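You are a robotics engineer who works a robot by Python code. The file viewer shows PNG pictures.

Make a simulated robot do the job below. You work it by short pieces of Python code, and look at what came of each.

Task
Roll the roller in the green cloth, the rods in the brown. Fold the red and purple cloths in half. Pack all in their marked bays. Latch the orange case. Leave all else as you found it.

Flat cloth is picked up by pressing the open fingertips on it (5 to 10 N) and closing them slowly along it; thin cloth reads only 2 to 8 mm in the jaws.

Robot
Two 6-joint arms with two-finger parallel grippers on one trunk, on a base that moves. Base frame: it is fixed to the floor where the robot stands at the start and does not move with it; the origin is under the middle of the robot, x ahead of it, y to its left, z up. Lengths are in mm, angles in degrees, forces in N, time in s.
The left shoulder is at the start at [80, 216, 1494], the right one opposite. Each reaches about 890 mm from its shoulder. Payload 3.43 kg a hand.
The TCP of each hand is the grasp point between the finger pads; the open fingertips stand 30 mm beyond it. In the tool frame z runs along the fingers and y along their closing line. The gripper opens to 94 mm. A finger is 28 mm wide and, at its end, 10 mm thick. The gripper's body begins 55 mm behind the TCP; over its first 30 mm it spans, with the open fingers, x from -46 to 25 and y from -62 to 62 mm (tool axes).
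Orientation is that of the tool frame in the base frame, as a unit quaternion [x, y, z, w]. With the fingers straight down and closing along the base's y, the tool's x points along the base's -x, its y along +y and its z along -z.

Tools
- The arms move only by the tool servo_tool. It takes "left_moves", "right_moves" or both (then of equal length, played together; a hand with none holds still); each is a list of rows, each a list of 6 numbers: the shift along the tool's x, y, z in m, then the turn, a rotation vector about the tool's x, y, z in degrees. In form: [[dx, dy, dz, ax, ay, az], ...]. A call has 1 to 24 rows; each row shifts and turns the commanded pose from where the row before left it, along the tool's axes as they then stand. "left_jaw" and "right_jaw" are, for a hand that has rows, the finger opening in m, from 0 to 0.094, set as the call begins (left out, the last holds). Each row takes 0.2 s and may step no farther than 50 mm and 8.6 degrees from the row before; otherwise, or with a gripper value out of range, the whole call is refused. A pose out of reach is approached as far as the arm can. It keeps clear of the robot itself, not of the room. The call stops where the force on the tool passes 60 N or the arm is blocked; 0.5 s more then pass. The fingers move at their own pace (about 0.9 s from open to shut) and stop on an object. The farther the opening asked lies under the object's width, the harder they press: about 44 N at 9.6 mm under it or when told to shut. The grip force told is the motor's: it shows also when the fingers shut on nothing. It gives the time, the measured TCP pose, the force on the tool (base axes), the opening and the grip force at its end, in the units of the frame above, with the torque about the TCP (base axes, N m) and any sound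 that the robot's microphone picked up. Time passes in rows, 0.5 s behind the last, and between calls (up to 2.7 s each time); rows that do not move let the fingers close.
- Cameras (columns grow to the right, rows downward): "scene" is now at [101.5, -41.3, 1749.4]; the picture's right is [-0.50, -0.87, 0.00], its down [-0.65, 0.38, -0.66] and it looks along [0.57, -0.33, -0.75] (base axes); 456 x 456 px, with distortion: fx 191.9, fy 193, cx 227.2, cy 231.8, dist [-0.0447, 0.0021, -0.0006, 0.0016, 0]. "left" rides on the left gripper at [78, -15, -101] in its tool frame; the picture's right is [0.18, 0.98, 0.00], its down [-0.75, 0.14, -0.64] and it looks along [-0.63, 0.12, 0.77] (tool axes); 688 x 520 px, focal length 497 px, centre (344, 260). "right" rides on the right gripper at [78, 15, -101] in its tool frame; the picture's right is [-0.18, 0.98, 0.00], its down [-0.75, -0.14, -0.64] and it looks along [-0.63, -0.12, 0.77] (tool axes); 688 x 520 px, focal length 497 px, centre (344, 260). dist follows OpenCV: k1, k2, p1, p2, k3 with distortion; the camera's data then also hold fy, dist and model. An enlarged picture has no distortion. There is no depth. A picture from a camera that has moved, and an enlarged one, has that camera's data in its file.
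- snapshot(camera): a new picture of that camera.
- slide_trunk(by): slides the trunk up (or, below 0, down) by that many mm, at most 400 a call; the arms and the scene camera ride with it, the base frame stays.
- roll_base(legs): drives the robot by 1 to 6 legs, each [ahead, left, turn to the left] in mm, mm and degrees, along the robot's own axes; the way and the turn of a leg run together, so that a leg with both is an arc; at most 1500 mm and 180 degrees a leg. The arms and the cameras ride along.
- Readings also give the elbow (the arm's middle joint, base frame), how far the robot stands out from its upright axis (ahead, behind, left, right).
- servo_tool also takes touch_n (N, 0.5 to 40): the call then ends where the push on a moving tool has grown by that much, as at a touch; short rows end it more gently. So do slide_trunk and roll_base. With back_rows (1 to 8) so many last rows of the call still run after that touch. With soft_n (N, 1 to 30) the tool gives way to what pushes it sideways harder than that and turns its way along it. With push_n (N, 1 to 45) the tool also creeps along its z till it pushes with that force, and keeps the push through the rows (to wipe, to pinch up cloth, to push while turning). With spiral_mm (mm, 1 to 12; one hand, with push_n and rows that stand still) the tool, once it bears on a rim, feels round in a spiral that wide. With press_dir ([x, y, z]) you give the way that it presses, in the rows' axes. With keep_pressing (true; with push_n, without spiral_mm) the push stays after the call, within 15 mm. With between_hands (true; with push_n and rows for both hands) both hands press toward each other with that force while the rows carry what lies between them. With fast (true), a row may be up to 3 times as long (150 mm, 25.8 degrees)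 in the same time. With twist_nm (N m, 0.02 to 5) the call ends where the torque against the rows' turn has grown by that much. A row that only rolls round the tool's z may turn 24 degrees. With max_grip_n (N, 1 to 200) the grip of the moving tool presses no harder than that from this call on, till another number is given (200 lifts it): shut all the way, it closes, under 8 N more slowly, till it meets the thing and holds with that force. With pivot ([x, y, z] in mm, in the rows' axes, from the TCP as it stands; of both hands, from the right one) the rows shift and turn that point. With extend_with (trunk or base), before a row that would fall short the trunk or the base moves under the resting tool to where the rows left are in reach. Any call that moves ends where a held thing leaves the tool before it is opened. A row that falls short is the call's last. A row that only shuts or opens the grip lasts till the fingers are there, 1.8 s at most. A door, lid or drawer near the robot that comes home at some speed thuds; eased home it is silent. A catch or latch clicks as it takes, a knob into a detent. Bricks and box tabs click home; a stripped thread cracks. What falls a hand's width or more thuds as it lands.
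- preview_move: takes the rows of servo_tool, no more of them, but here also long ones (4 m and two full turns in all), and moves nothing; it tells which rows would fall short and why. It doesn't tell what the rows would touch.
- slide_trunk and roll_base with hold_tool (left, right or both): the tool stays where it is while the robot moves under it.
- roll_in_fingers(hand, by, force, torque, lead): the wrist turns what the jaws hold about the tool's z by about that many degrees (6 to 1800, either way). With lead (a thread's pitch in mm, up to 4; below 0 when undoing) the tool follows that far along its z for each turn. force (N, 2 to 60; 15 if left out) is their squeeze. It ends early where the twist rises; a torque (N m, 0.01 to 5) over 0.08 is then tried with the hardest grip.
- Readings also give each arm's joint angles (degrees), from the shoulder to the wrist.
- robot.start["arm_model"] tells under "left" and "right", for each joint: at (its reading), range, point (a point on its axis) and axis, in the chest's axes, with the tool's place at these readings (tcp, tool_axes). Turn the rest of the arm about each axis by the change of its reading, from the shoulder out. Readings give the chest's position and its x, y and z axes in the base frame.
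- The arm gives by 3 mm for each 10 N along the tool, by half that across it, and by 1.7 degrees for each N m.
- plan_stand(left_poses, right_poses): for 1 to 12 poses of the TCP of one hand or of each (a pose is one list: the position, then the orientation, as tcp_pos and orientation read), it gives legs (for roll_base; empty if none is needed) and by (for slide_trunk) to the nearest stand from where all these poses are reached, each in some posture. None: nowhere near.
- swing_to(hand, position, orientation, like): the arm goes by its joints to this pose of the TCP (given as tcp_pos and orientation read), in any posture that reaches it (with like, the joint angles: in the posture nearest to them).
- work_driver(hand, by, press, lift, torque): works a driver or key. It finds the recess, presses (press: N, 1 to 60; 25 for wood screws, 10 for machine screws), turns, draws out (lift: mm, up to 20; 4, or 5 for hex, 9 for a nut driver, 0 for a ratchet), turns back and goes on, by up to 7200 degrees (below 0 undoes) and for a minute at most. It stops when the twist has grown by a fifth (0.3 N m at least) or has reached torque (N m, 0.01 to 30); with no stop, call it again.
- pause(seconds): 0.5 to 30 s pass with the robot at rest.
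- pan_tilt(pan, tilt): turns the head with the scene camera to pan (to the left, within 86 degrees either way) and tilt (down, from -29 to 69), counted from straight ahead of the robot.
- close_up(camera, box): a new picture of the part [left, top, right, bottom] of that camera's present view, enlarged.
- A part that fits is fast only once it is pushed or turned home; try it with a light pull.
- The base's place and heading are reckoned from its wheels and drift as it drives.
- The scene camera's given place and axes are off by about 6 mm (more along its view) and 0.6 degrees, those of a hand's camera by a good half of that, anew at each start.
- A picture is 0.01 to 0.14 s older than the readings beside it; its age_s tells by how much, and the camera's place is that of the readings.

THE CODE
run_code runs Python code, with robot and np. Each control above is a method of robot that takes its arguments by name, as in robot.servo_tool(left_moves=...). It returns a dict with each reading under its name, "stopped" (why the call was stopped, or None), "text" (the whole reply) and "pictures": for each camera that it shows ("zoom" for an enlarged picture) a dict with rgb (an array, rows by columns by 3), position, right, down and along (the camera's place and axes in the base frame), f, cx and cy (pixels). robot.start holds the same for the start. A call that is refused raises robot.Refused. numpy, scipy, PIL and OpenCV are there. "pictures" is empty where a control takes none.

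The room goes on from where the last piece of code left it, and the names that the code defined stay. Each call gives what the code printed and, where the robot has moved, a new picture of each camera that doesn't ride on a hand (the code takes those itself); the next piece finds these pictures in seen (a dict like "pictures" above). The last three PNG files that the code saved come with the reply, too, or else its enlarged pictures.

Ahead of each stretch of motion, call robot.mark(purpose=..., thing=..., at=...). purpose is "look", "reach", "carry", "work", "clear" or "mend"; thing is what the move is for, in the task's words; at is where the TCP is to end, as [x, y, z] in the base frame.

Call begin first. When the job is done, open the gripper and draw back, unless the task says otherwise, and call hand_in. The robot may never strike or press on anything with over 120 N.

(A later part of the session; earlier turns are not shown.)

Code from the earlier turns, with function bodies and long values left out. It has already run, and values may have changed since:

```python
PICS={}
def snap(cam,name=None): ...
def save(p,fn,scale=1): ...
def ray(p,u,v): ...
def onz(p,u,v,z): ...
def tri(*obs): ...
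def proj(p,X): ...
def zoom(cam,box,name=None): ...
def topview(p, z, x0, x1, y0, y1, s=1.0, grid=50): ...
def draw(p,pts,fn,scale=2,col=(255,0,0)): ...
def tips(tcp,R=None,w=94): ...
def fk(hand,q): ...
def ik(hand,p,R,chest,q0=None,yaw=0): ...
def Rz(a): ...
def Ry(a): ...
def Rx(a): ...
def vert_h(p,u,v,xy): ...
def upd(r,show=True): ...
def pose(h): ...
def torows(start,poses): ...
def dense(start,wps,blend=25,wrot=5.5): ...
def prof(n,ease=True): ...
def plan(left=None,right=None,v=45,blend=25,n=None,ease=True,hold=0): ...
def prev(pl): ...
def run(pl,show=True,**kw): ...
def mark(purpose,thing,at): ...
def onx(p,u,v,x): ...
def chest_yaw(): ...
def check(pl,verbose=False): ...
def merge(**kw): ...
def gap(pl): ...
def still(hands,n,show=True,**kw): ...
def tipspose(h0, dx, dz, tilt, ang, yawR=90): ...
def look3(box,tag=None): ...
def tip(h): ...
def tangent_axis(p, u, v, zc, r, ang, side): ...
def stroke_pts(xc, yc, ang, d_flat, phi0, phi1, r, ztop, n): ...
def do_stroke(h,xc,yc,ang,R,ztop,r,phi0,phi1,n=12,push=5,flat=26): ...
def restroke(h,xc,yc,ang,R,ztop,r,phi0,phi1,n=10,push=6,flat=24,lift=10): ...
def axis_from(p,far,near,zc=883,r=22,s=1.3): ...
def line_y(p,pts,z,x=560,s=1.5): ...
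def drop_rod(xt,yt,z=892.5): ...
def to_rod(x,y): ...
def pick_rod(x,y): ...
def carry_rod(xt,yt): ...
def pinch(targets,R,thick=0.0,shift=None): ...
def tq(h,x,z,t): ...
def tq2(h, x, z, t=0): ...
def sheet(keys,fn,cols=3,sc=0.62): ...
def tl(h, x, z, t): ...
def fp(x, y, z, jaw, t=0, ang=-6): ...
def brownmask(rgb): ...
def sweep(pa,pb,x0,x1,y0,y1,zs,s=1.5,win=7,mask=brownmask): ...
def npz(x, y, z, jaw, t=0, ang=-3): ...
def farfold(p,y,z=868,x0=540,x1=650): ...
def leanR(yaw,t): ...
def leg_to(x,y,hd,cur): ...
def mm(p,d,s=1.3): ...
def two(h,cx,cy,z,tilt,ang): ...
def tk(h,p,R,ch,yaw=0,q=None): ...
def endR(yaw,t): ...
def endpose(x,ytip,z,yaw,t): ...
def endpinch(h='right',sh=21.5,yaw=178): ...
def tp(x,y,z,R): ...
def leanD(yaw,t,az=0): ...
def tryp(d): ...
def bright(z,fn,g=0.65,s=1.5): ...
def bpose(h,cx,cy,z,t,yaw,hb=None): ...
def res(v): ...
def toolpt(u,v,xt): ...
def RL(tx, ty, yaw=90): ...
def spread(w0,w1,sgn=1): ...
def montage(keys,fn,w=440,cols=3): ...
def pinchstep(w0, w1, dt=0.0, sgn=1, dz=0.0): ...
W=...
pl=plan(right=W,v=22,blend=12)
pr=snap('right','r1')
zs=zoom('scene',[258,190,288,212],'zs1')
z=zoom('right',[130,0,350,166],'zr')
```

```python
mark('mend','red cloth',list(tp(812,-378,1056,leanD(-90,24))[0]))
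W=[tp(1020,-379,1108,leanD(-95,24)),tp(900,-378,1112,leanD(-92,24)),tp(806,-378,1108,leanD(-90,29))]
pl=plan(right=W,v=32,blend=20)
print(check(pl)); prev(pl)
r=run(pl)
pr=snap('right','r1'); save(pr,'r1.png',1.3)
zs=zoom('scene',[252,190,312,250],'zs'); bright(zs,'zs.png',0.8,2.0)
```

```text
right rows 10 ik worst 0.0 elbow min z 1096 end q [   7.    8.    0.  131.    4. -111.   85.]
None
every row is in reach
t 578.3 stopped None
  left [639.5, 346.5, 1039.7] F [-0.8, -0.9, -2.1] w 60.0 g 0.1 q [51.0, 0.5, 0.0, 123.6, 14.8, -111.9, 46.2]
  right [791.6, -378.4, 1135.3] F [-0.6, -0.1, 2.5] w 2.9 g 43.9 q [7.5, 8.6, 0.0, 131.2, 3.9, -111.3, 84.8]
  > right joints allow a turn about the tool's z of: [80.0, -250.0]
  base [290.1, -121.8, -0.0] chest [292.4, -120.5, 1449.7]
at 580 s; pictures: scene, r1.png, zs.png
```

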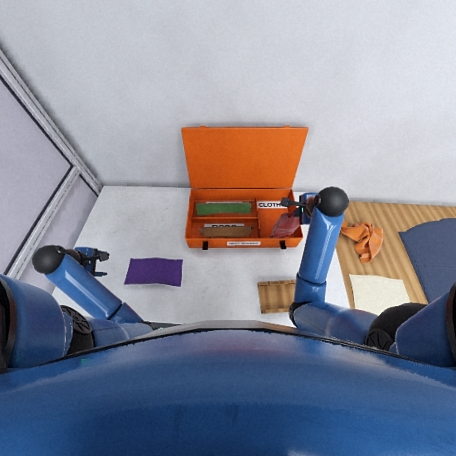

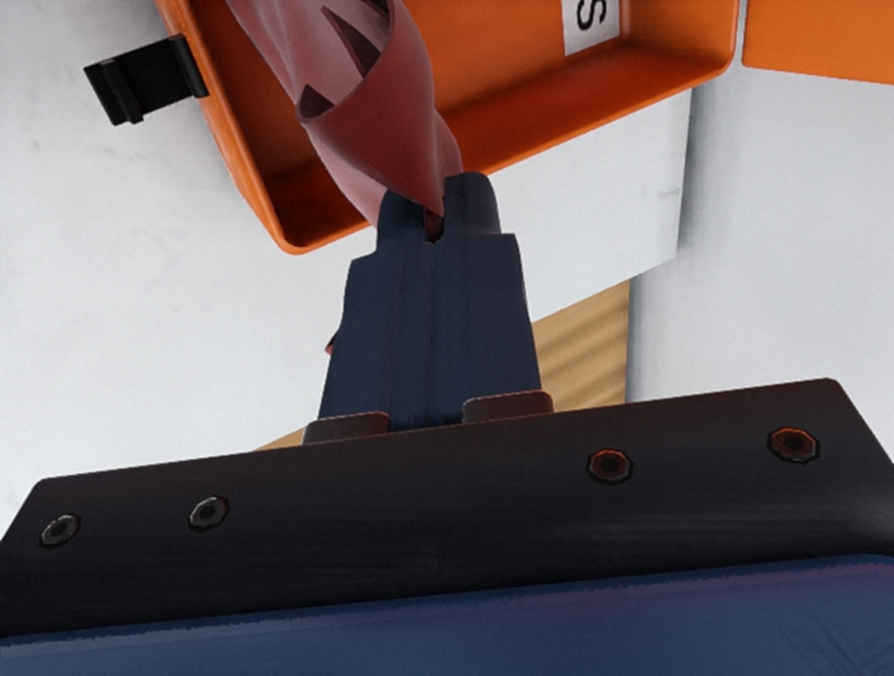

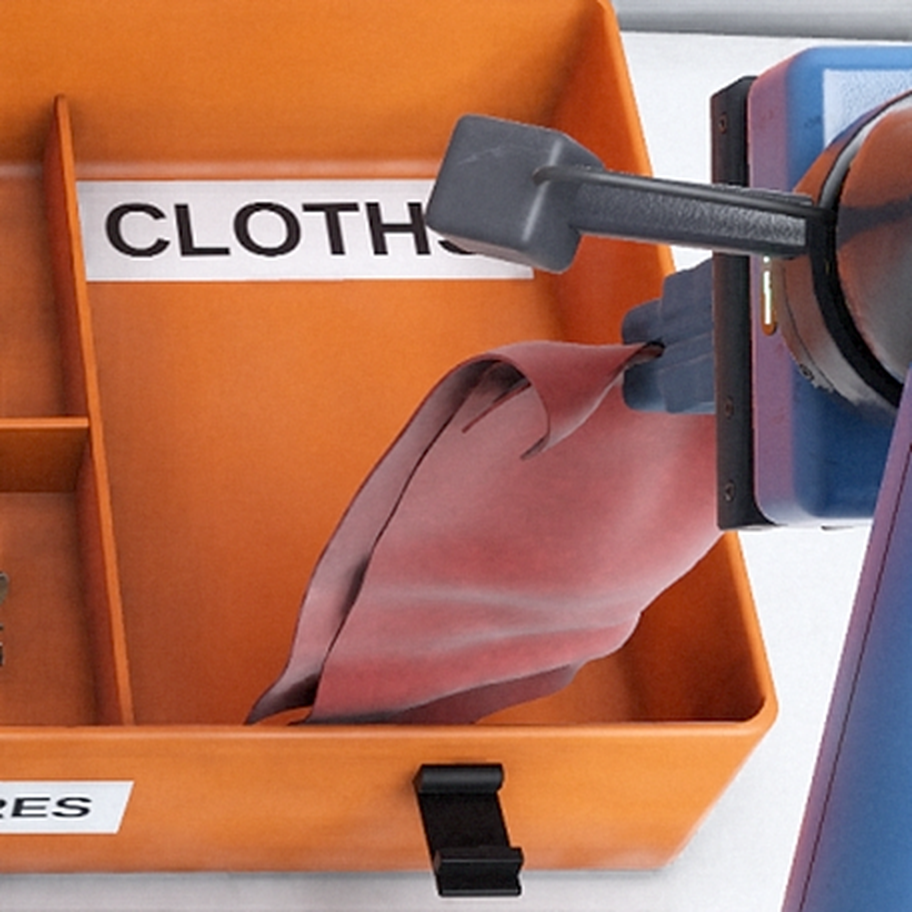

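```python
mark('mend','red cloth',list(tp(1000,-362,898,leanD(-90,12))[0]))
W=[tp(809,-377,1080,leanD(-90,26)),tp(826,-376,1052,leanD(-90,22)),tp(872,-372,1017,leanD(-90,16)),tp(925,-367,968,leanD(-90,10))]
pl=plan(right=W,v=20,blend=15)
print(check(pl)); prev(pl)
r=run(pl)
pr=snap('right','r1'); save(pr,'r1.png',1.3)
zs=zoom('scene',[248,190,303,245],'zs'); bright(zs,'zs.png',0.8,2.0)
```

```text
right rows 12 ik worst 0.0 elbow min z 1096 end q [  3.  27.   0.  79.   1. -97.  87.]
None
every row is in reach
t 582.7 stopped None
  left [639.3, 346.5, 1039.8] F [-0.9, -0.9, -2.1] w 60.0 g 0.1 q [51.0, 0.5, 0.0, 123.6, 14.8, -111.9, 46.2]
  right [920.6, -367.1, 997.7] F [0.8, 1.3, 2.3] w 2.9 g 44.3 q [3.4, 27.2, 0.0, 79.4, 0.5, -96.4, 86.8]
  > right joints allow a turn about the tool's z of: [80.0, -250.0]
  base [290.1, -121.8, -0.0] chest [292.1, -120.5, 1449.7]
at 583 s; pictures: scene, r1.png, zs.png
```

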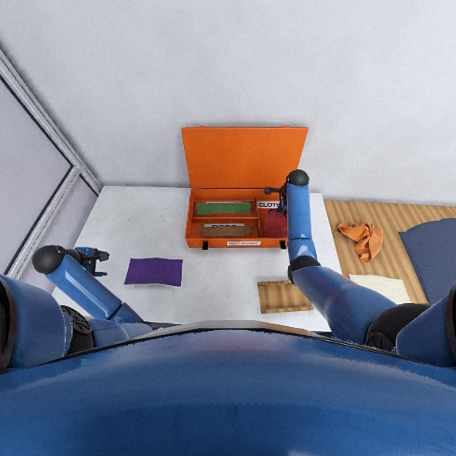

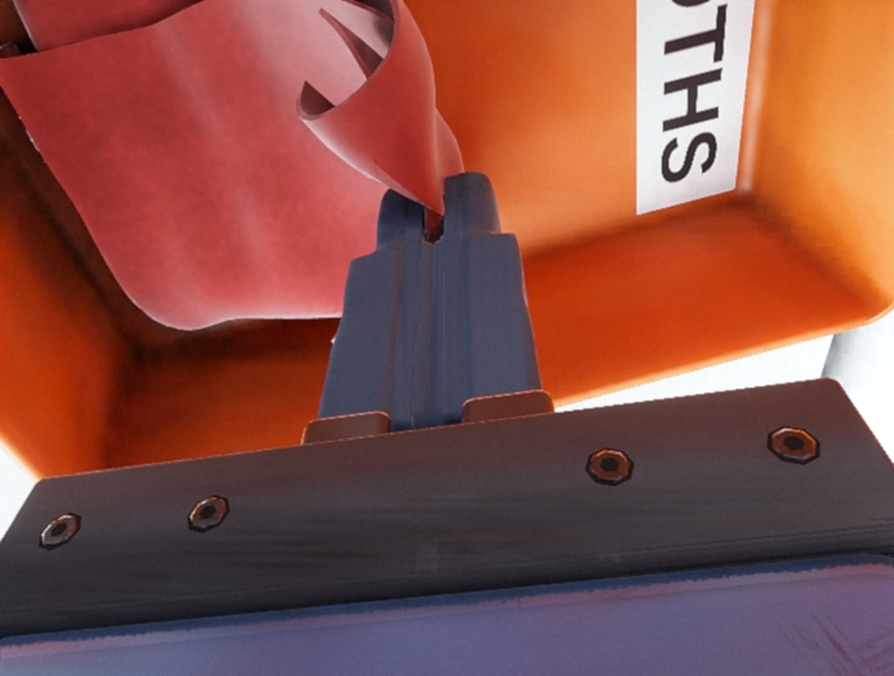

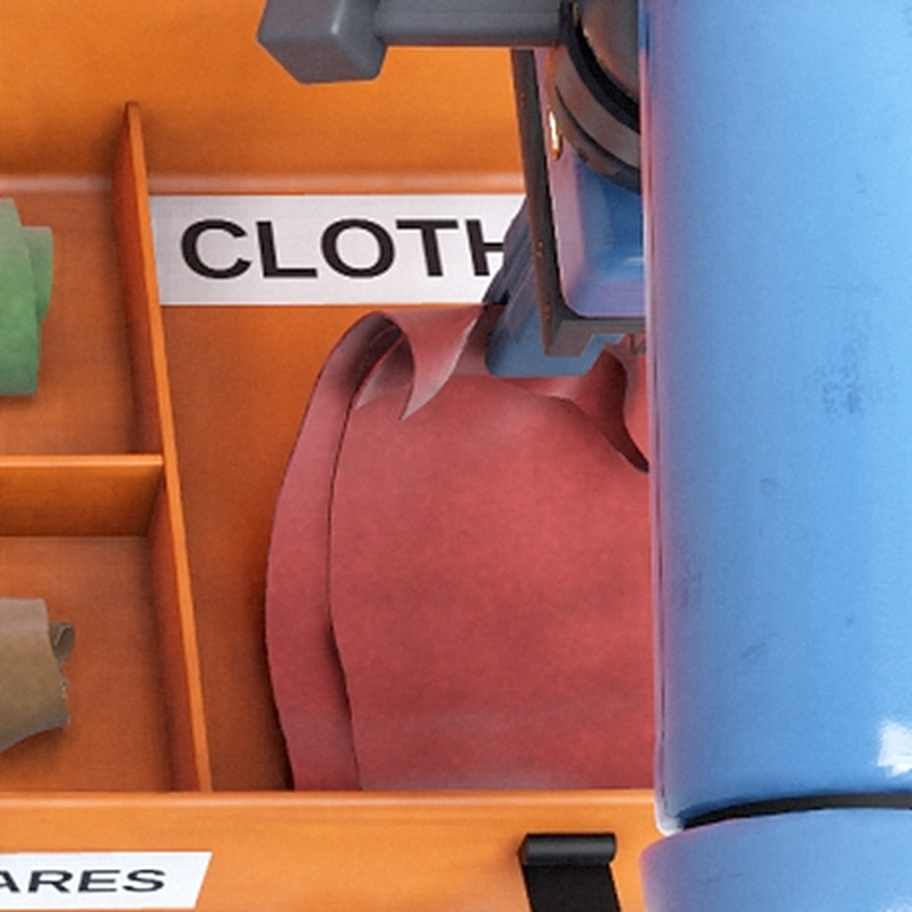

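```python
print(mm(PICS['zs'],{'lower edge':(290,780,866),'upper edge':(358,780,868),'lower edge2':(266,620,868),'upper edge2':(331,620,872)},s=2))
print(mm(PICS['r1'],{'upper corner':(0,60,872),'upper edge':(130,25,868),'hem mid':(60,190,872),'crease corner':(175,328,875),'crease':(320,318,872),'lower hem':(25,30,866)},s=1.3))
```

```text
{'lower edge': [836.9, -308.6, 866.0], 'upper edge': [835.8, -328.3, 868.0], 'lower edge2': [891.3, -306.4, 868.0], 'upper edge2': [888.9, -325.3, 872.0]}
{'upper corner': [810.4, -326.0, 872.0], 'upper edge': [850.2, -326.0, 868.0], 'hem mid': [804.5, -368.5, 872.0], 'crease corner': [816.0, -432.8, 875.0], 'crease': [871.8, -448.2, 872.0], 'lower hem': [819.4, -320.8, 866.0]}
at 583 s; pictures: none, as the robot has not moved
```

```python
W=[tp(968,-358,930,leanD(-90,9)),tp(1001,-352,899,leanD(-90,12))]
pl=plan(right=W,v=20,blend=15)
print(check(pl)); prev(pl)
r=run(pl)
pr=snap('right','r1'); save(pr,'r1.png',1.3)
zs=zoom('scene',[248,190,303,245],'zs'); bright(zs,'zs.png',0.8,2.0)
```

```text
right rows 7 ik worst 0.0 elbow min z 1149 end q [  2.  42.   0.  41.   0. -71.  88.]
None
every row is in reach
t 584.5 stopped None
  left [639.6, 346.6, 1039.6] F [-1.1, -1.1, -2.2] w 60.0 g 0.0 q [51.0, 0.5, 0.0, 123.6, 14.8, -111.9, 46.2]
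  right [994.7, -351.2, 928.4] F [-1.2, -0.5, 1.9] w 2.9 g 43.7 q [1.4, 42.1, 0.0, 40.7, 0.2, -71.1, 88.3]
  > right joints allow a turn about the tool's z of: [80.0, -260.0]
  base [290.1, -121.8, -0.1] chest [292.5, -120.4, 1449.7]
at 584 s; pictures: scene, r1.png, zs.png
```

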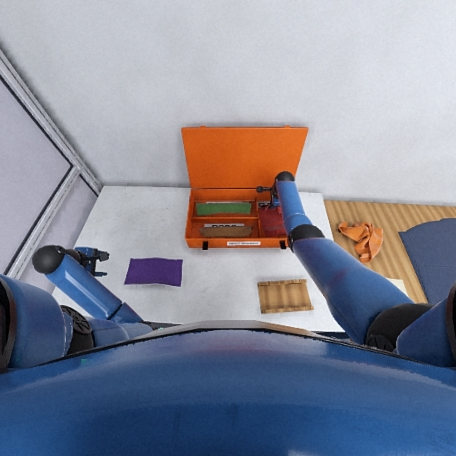

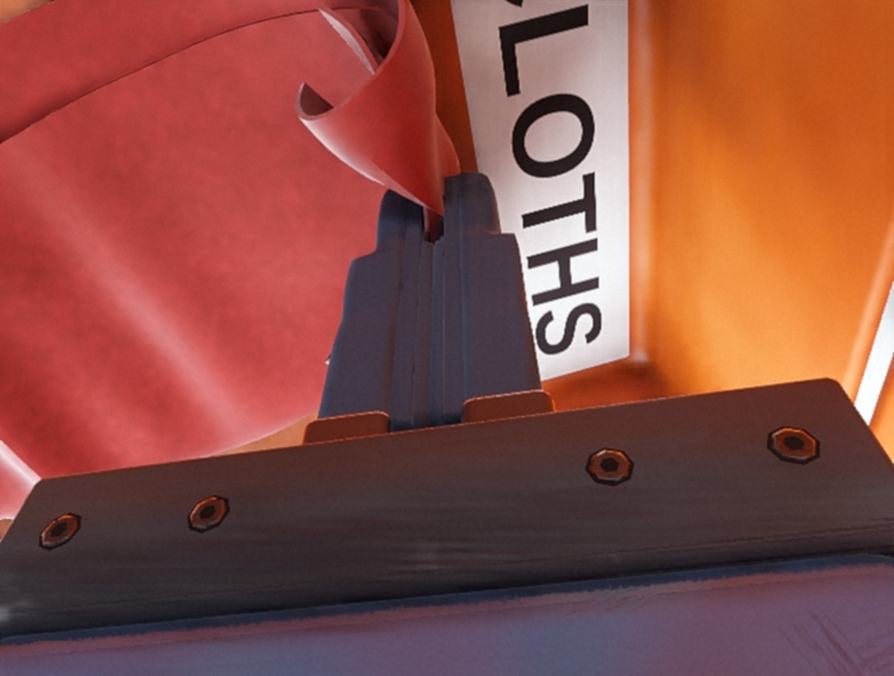

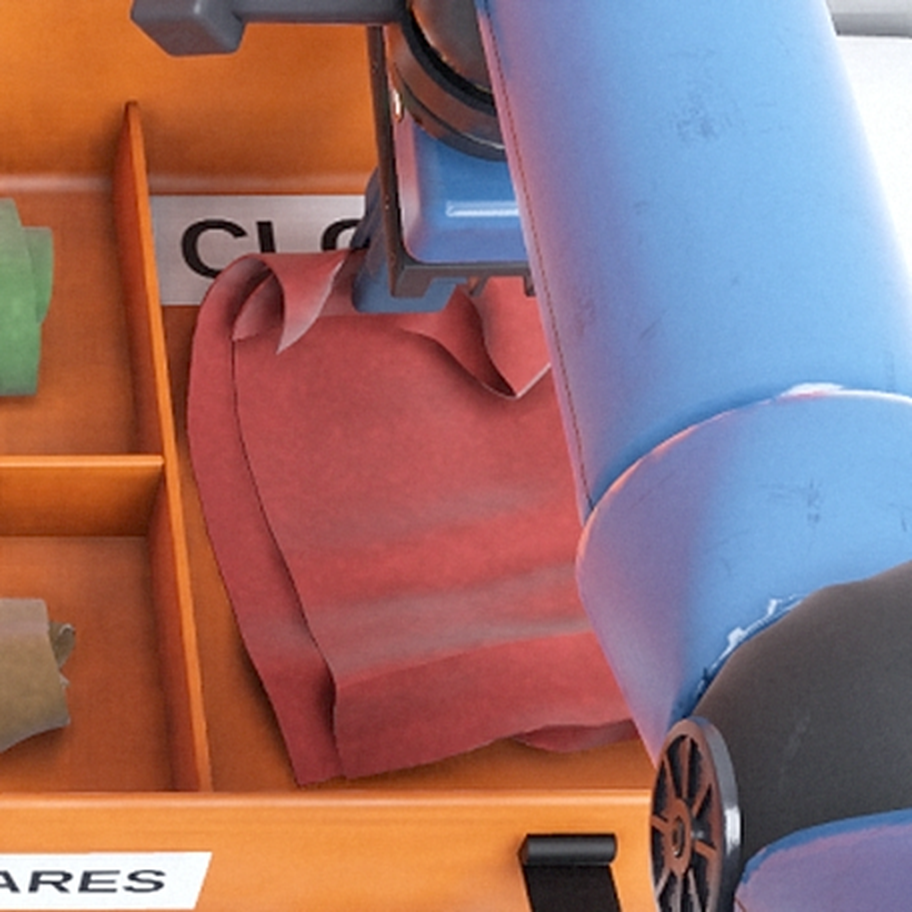

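```python
t0=tip('right')
mark('clear','red cloth',list(tp(t0[0]+14,t0[1],t0[2]+3,leanD(-90,15))[0]))
pl=plan(right=[tp(t0[0]+14,t0[1],t0[2]+3,leanD(-90,15))],n=2,ease=False)
prev(pl)
r=run(pl,right_jaw=0.034)
pr=snap('right','r1'); save(pr,'r1.png',1.3)
zs=zoom('scene',[248,190,303,245],'zs'); bright(zs,'zs.png',0.8,2.0)
```

```text
every row is in reach
t 585.4 stopped None
  left [639.7, 346.6, 1039.6] F [-1.1, -1.1, -2.2] w 60.0 g 0.0 q [51.0, 0.5, 0.0, 123.6, 14.8, -111.9, 46.2]
  right [1007.2, -351.6, 931.2] F [-0.7, 0.4, 0.2] w 33.8 g 0.0 q [1.6, 42.2, 0.0, 40.5, 0.8, -67.5, 88.4]
  > right joints allow a turn about the tool's z of: [80.0, -260.0]
  base [290.1, -121.8, -0.0] chest [292.6, -120.3, 1449.7]
at 586 s; pictures: scene, r1.png, zs.png
```

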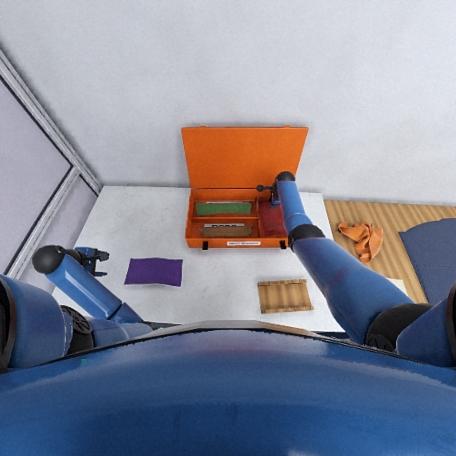

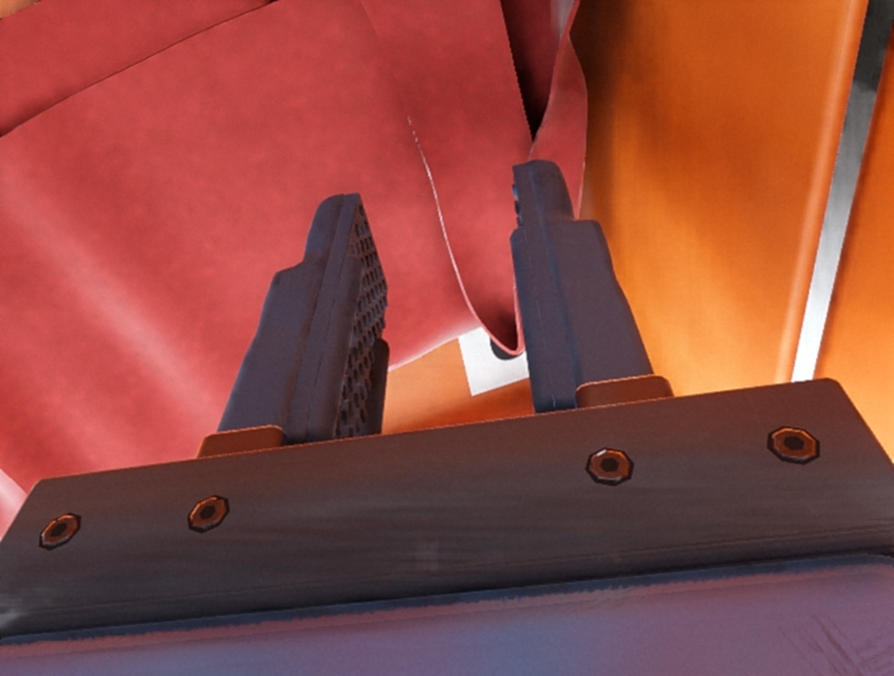

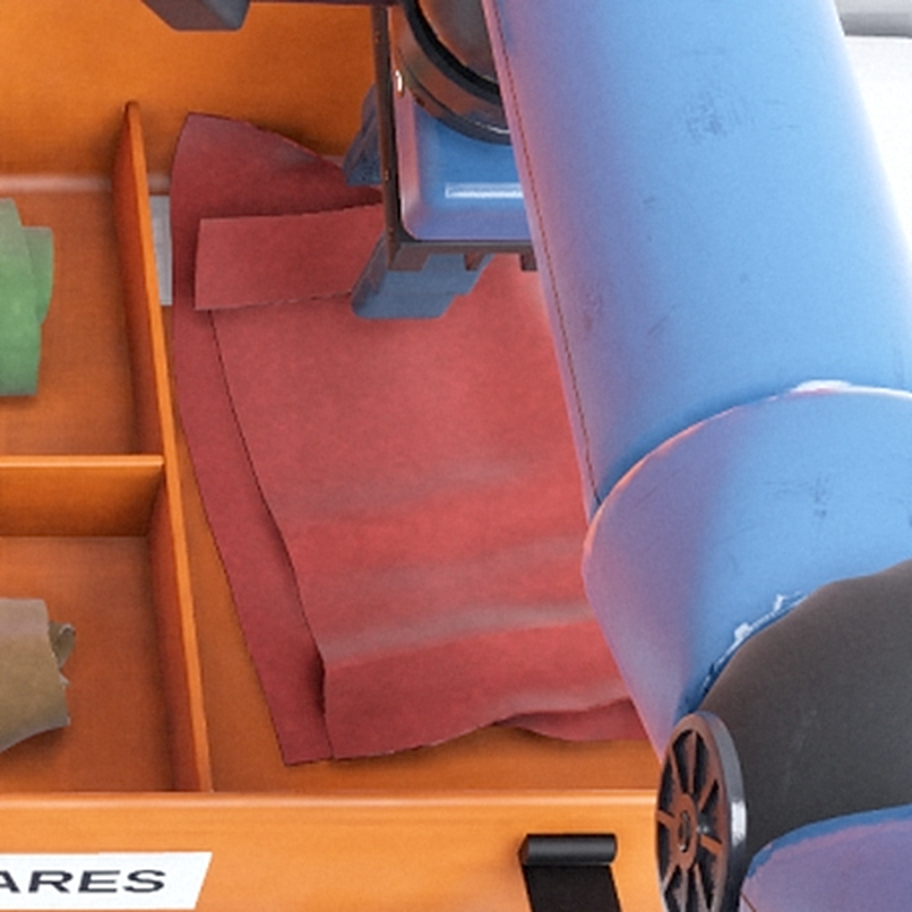

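```python
t0=tip('right')
mark('clear','red cloth',list(tp(930,-315,985,leanD(-90,10))[0]))
pl=plan(right=[tp(t0[0]-8,t0[1],935,leanD(-90,15)),tp(935,-315,985,leanD(-90,10))],v=35,blend=15)
prev(pl)
r=run(pl)
pr=snap('right','r1'); save(pr,'r1.png',1.3)
zs=zoom('scene',[248,190,303,245],'zs'); bright(zs,'zs.png',0.8,2.0)
```

```text
every row is in reach
t 587.5 stopped None
  left [639.6, 346.6, 1039.7] F [-1.2, -1.0, -2.1] w 60.0 g 0.0 q [51.0, 0.5, 0.0, 123.6, 14.8, -111.9, 46.2]
  right [929.1, -315.3, 1013.9] F [0.4, 1.6, 2.3] w 33.8 g 0.0 q [-2.5, 29.1, 0.0, 79.3, -0.7, -98.3, 92.3]
  > right joints allow a turn about the tool's z of: [80.0, -260.0]
  base [290.1, -121.8, -0.1] chest [292.5, -120.4, 1449.7]
at 587 s; pictures: scene, r1.png, zs.png
```

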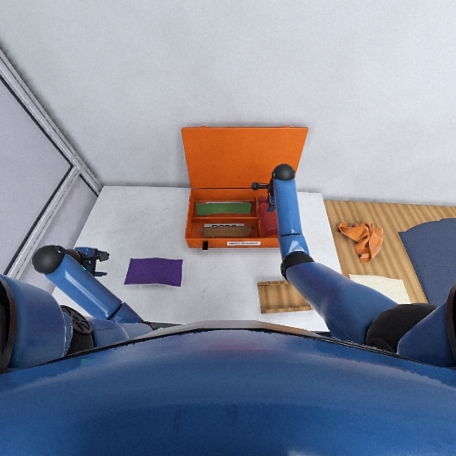

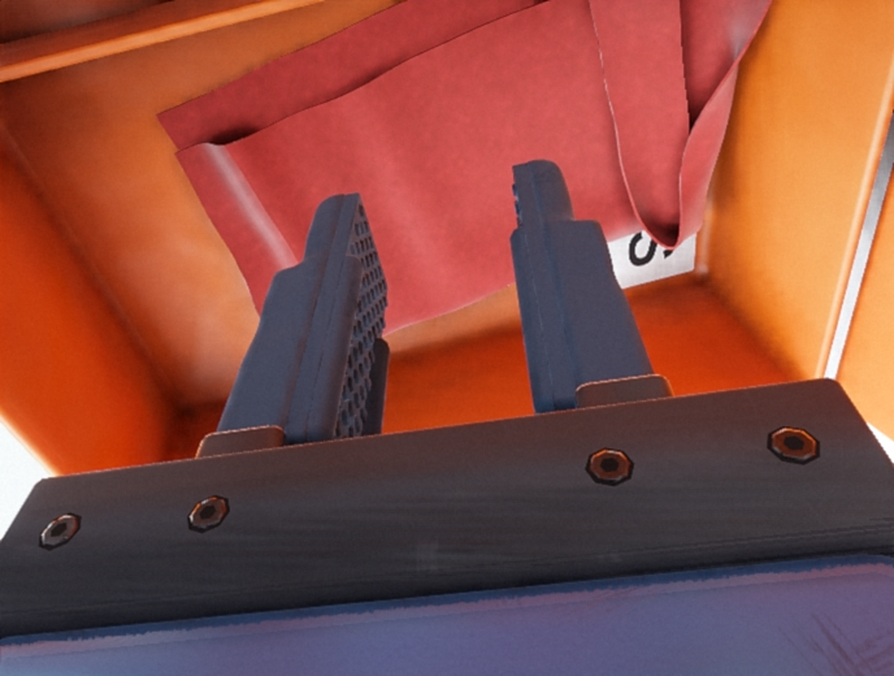

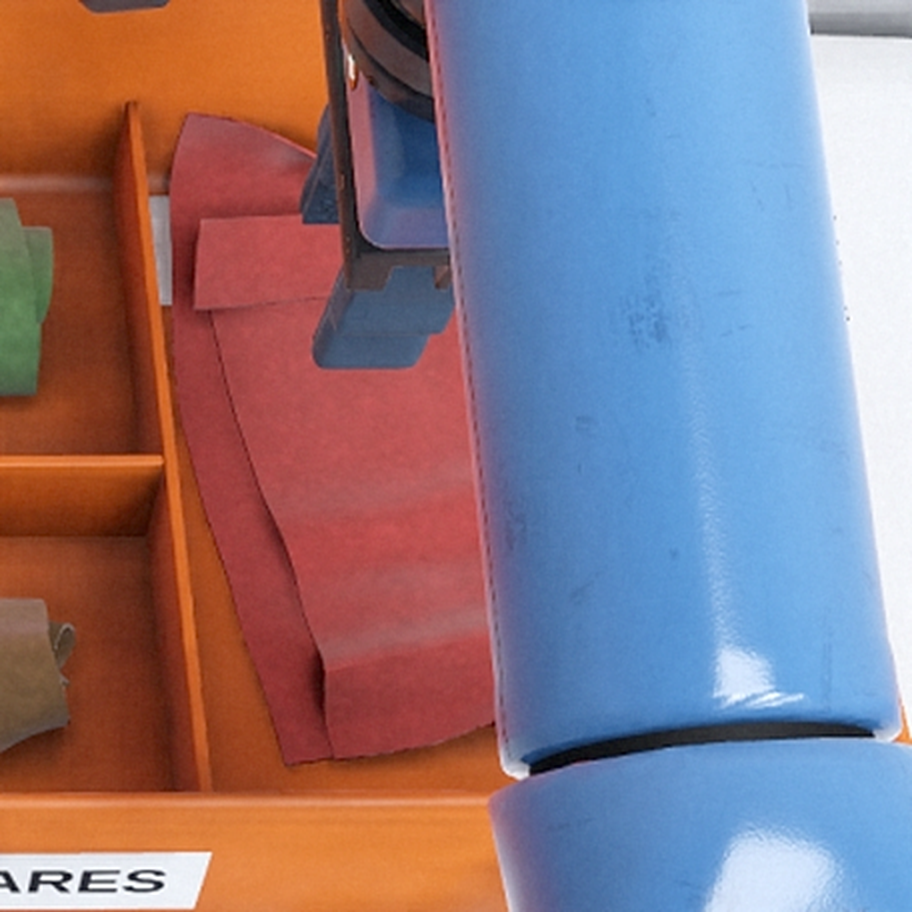

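```python
z=zoom('right',[400,0,660,196],'zr'); bright(z,'zr.png',0.7,1.3)
zs=zoom('scene',[255,194,275,214],'zs1'); bright(zs,'zs1.png',0.7,2.0)
print(mm(PICS['zs'],{'low near':(285,765,866),'up near':(332,758,867),'low far z885':(189,114,885),'low far z900':(189,114,900),'flap far':(202,219,869),'flap near':(196,309,875),'flap near z890':(196,309,890),'low edge':(174,330,866),'up edge':(213,315,867)},s=2))
print(mm(PICS['r1'],{'low near':(157,114,866),'up near':(175,153,867),'fold':(688,110,869),'flap hem z872':(607,100,872),'flap hem z885':(607,100,885),'crease far z890':(670,246,890),'crease mid':(400,328,870),'crease 2':(610,240,870)},s=1.3))
```

```text
{'low near': [842.0, -307.5, 866.0], 'up near': [843.8, -321.6, 867.0], 'low far z885': [1076.2, -296.1, 885.0], 'low far z900': [1063.4, -292.8, 900.0], 'flap far': [1045.1, -300.1, 869.0], 'flap near': [1003.9, -293.7, 875.0], 'flap near z890': [992.6, -290.5, 890.0], 'low edge': [1002.2, -287.7, 866.0], 'up edge': [1007.5, -300.7, 867.0]}
{'low near': [848.0, -307.1, 866.0], 'up near': [848.0, -321.9, 867.0], 'fold': [1050.3, -355.9, 869.0], 'flap hem z872': [1014.8, -341.8, 872.0], 'flap hem z885': [1010.1, -336.3, 885.0], 'crease far z890': [1034.7, -405.6, 890.0], 'crease mid': [910.2, -427.2, 870.0], 'crease 2': [1015.0, -408.4, 870.0]}
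at 587 s; pictures: zr.png, zs1.png
```

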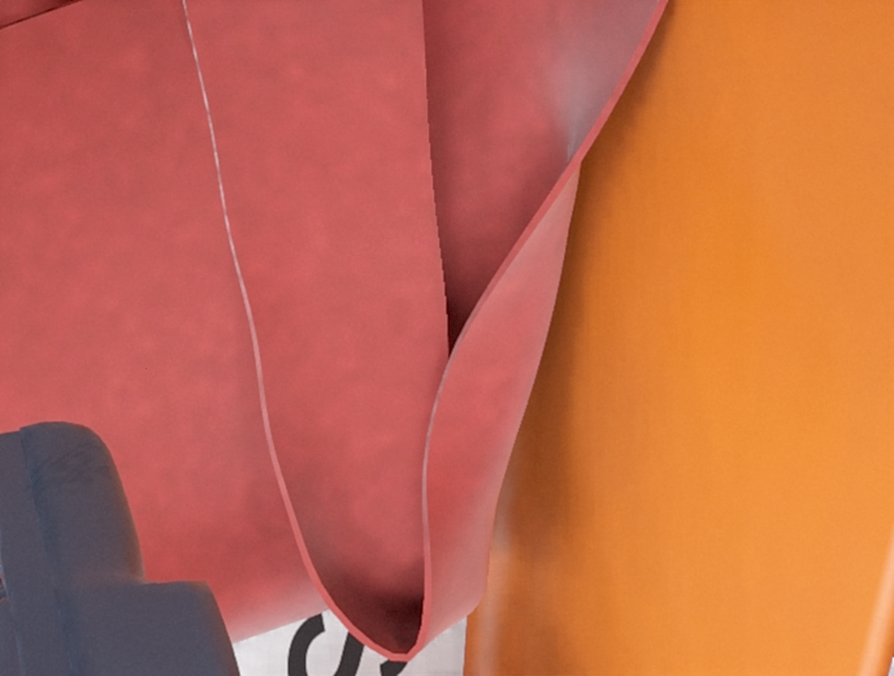

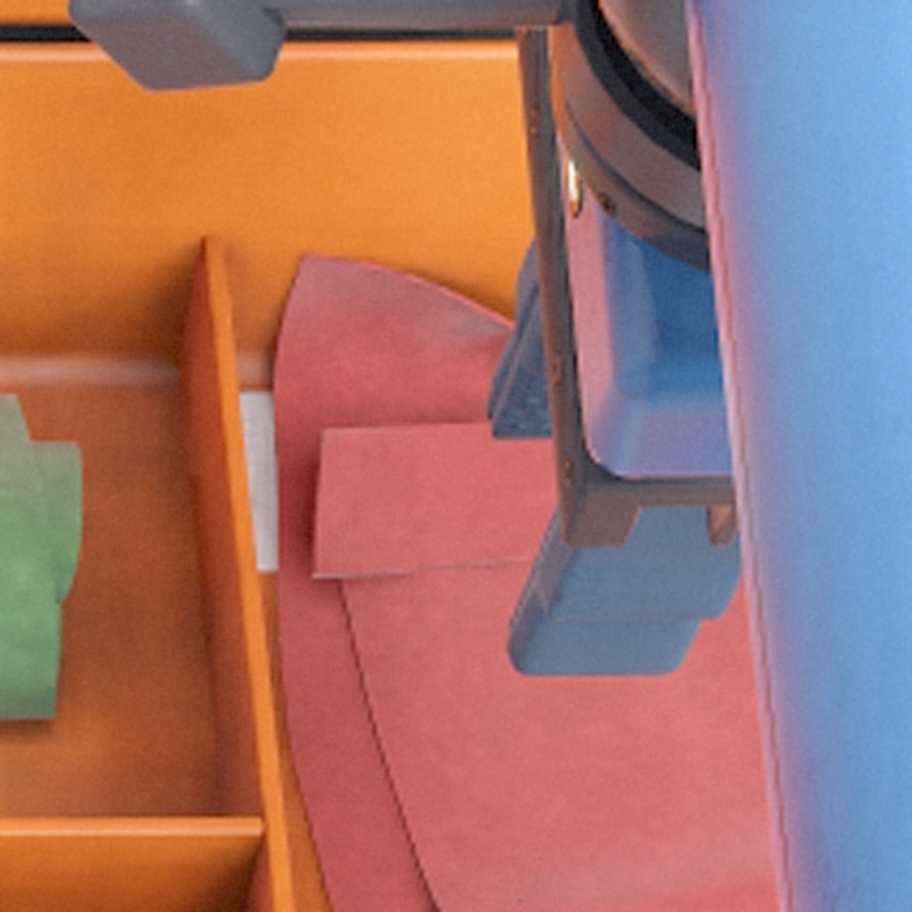

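```python
print(mm(PICS['zs'],{'up hem':(490,722,868)},s=2))
Rk=leanD(-90,2)
mark('mend','red cloth',list(tp(890,-385,868,Rk)[0]))
pl=plan(right=[tp(905,-365,950,leanD(-90,6)),tp(890,-384,900,Rk)],v=35,blend=15)
prev(pl)
r=run(pl,right_jaw=0.070)
pr=snap('right','r1'); save(pr,'r1.png',1.3)
z=zoom('right',[60,60,330,264],'zr'); bright(z,'zr.png',0.7,1.3)
zs=zoom('scene',[248,190,303,245],'zs'); bright(zs,'zs.png',0.8,2.0)
```

```text
{'up hem': [855.5, -369.9, 868.0]}
every row is in reach
t 588.9 stopped None
  left [639.7, 346.6, 1039.6] F [-1.3, -1.1, -1.6] w 60.0 g 0.1 q [51.0, 0.5, 0.0, 123.6, 14.8, -111.9, 46.2]
  right [889.6, -383.9, 929.3] F [0.4, 1.2, 3.2] w 70.0 g 0.1 q [5.3, 26.1, 0.0, 69.4, 0.3, -93.6, 84.2]
  > right joints allow a turn about the tool's z of: [80.0, -250.0]
  base [290.1, -121.7, -0.0] chest [292.7, -120.4, 1449.7]
at 589 s; pictures: scene, r1.png, zr.png, zs.png
```

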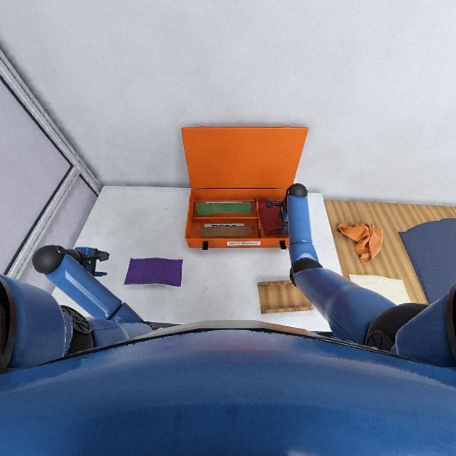

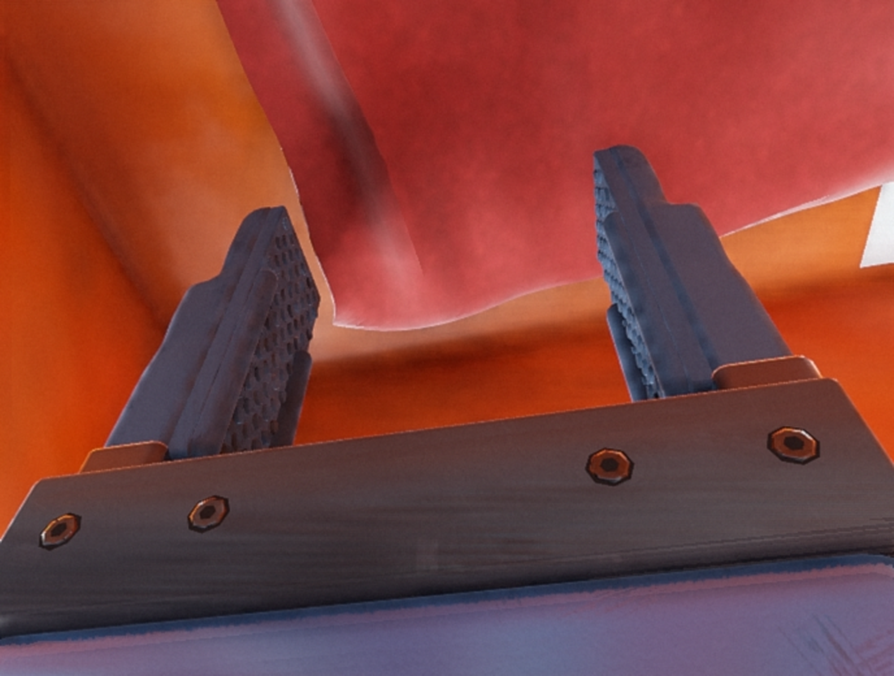

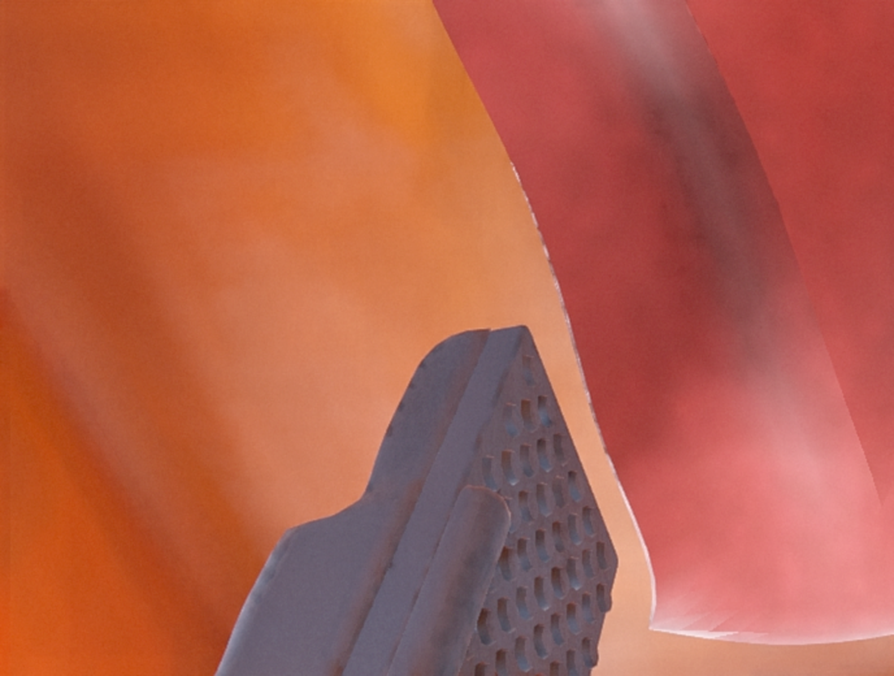

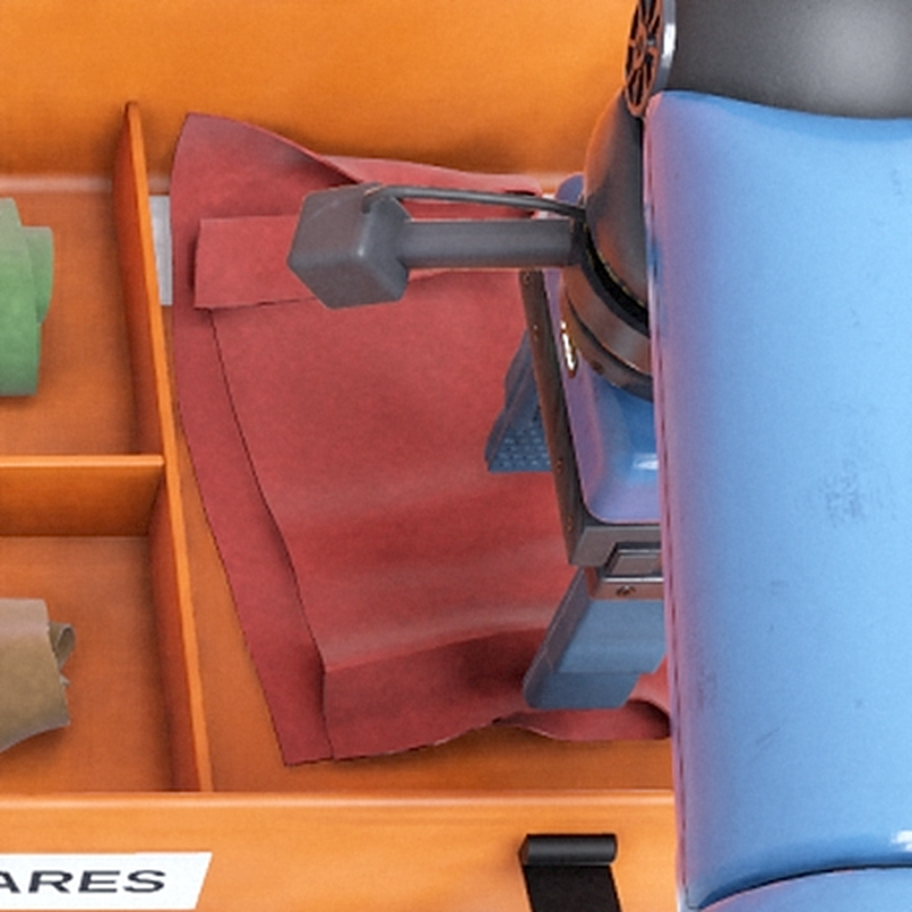

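```python
print(mm(PICS['zs'],{'low hem a':(560,737,866),'low hem b':(620,740,866),'low hem c':(665,737,867),'up hem z876':(650,702,876),'up hem z882':(650,702,882)},s=2))
print(mm(PICS['r1'],{'hem0 z868':(218,0,868),'hem1 z870':(265,115,870),'hem2 z874':(292,170,874),'hem3 z878':(312,245,878),'hem3 z866':(312,245,866),'corner z878':(335,322,878),'crease':(400,329,875),'crease2':(540,290,870)},s=1.3))
```

```text
{'low hem a': [851.6, -390.8, 866.0], 'low hem b': [850.5, -408.6, 866.0], 'low hem c': [851.0, -421.9, 867.0], 'up hem z876': [857.9, -416.0, 876.0], 'up hem z882': [854.4, -413.8, 882.0]}
{'hem0 z868': [848.4, -332.9, 868.0], 'hem1 z870': [850.1, -359.3, 870.0], 'hem2 z874': [853.1, -372.9, 874.0], 'hem3 z878': [852.5, -393.1, 878.0], 'hem3 z866': [848.7, -399.8, 866.0], 'corner z878': [851.0, -420.0, 878.0], 'crease': [868.7, -428.9, 875.0], 'crease2': [913.1, -426.6, 870.0]}
at 589 s; pictures: none, as the robot has not moved
```

```python
Rk=leanD(-90,3)
pl=plan(right=[tp(882,-393,884,Rk),tp(882,-393,871.5,Rk),tp(900,-393,871.5,Rk)],v=12,blend=4)
r=run(pl,False)
print(tip('right'))
r=still(['right'],3,push_n=8)
t0=tip('right'); print(t0)
zs=zoom('scene',[262,212,297,240],'zs'); bright(zs,'zs.png',0.7,2.0)
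z=zoom('right',[110,90,330,256],'zr'); bright(z,'zr.png',0.7,1.3)
```

```text
[ 899.9 -392.6  872.1]
t 591.2 stopped None
  left [639.3, 346.6, 1039.8] F [-1.2, -0.9, -1.6] w 60.0 g 0.0 q [51.0, 0.5, 0.0, 123.6, 14.8, -111.9, 46.2]
  right [898.4, -392.5, 898.5] F [-0.7, 2.2, 6.2] w 70.0 g 0.3 q [6.2, 28.0, 0.0, 60.7, 0.4, -86.0, 83.7]
  > right joints allow a turn about the tool's z of: [80.0, -250.0]
  base [290.1, -121.8, -0.1] chest [292.1, -120.3, 1449.8]
[ 899.9 -392.5  868.5]
at 591 s; pictures: scene, zs.png, zr.png
```

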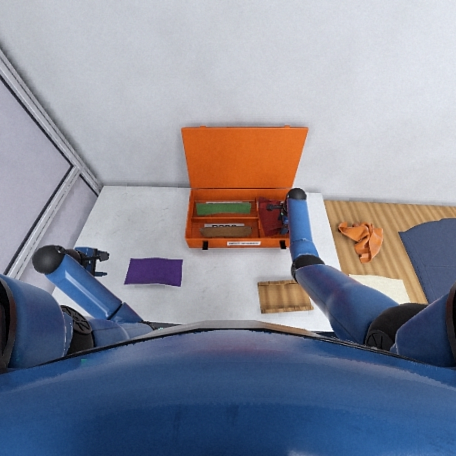

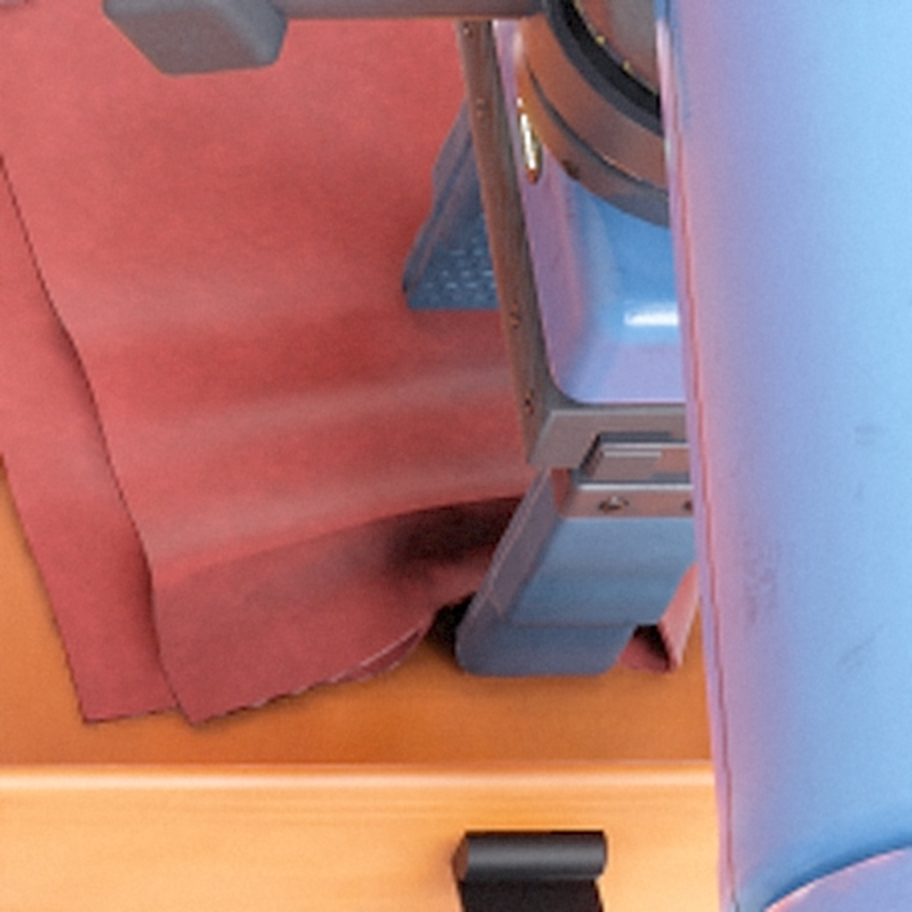

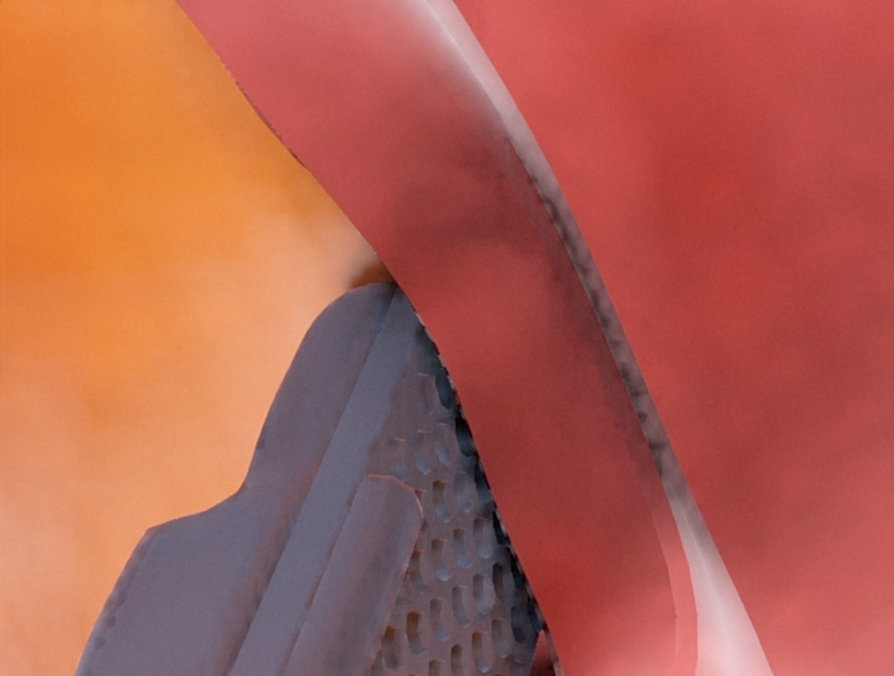

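```python
t0=tip('right'); R1=pose('right')[1]
pl=plan(right=[tp(t0[0]-20,t0[1],t0[2],R1)],v=7,ease=False)
r=run(pl,push_n=8)
print(tip('right'))
zs=zoom('scene',[248,190,303,245],'zs'); bright(zs,'zs.png',0.8,2.0)
pr=snap('right','r1'); save(pr,'r1.png',1.3)
```

```text
t 592.2 stopped None
  left [639.6, 346.9, 1039.4] F [-1.4, -0.9, -1.5] w 60.0 g 0.0 q [51.0, 0.5, 0.0, 123.6, 14.8, -111.9, 46.2]
  right [880.8, -392.2, 897.4] F [5.4, 2.3, 5.5] w 69.5 g 0.1 q [6.4, 24.3, 0.0, 66.5, 0.4, -87.8, 83.4]
  > right joints allow a turn about the tool's z of: [80.0, -250.0]
  base [290.2, -121.7, -0.0] chest [292.6, -120.0, 1449.7]
[ 882.4 -392.2  867.4]
at 593 s; pictures: scene, zs.png, r1.png
```

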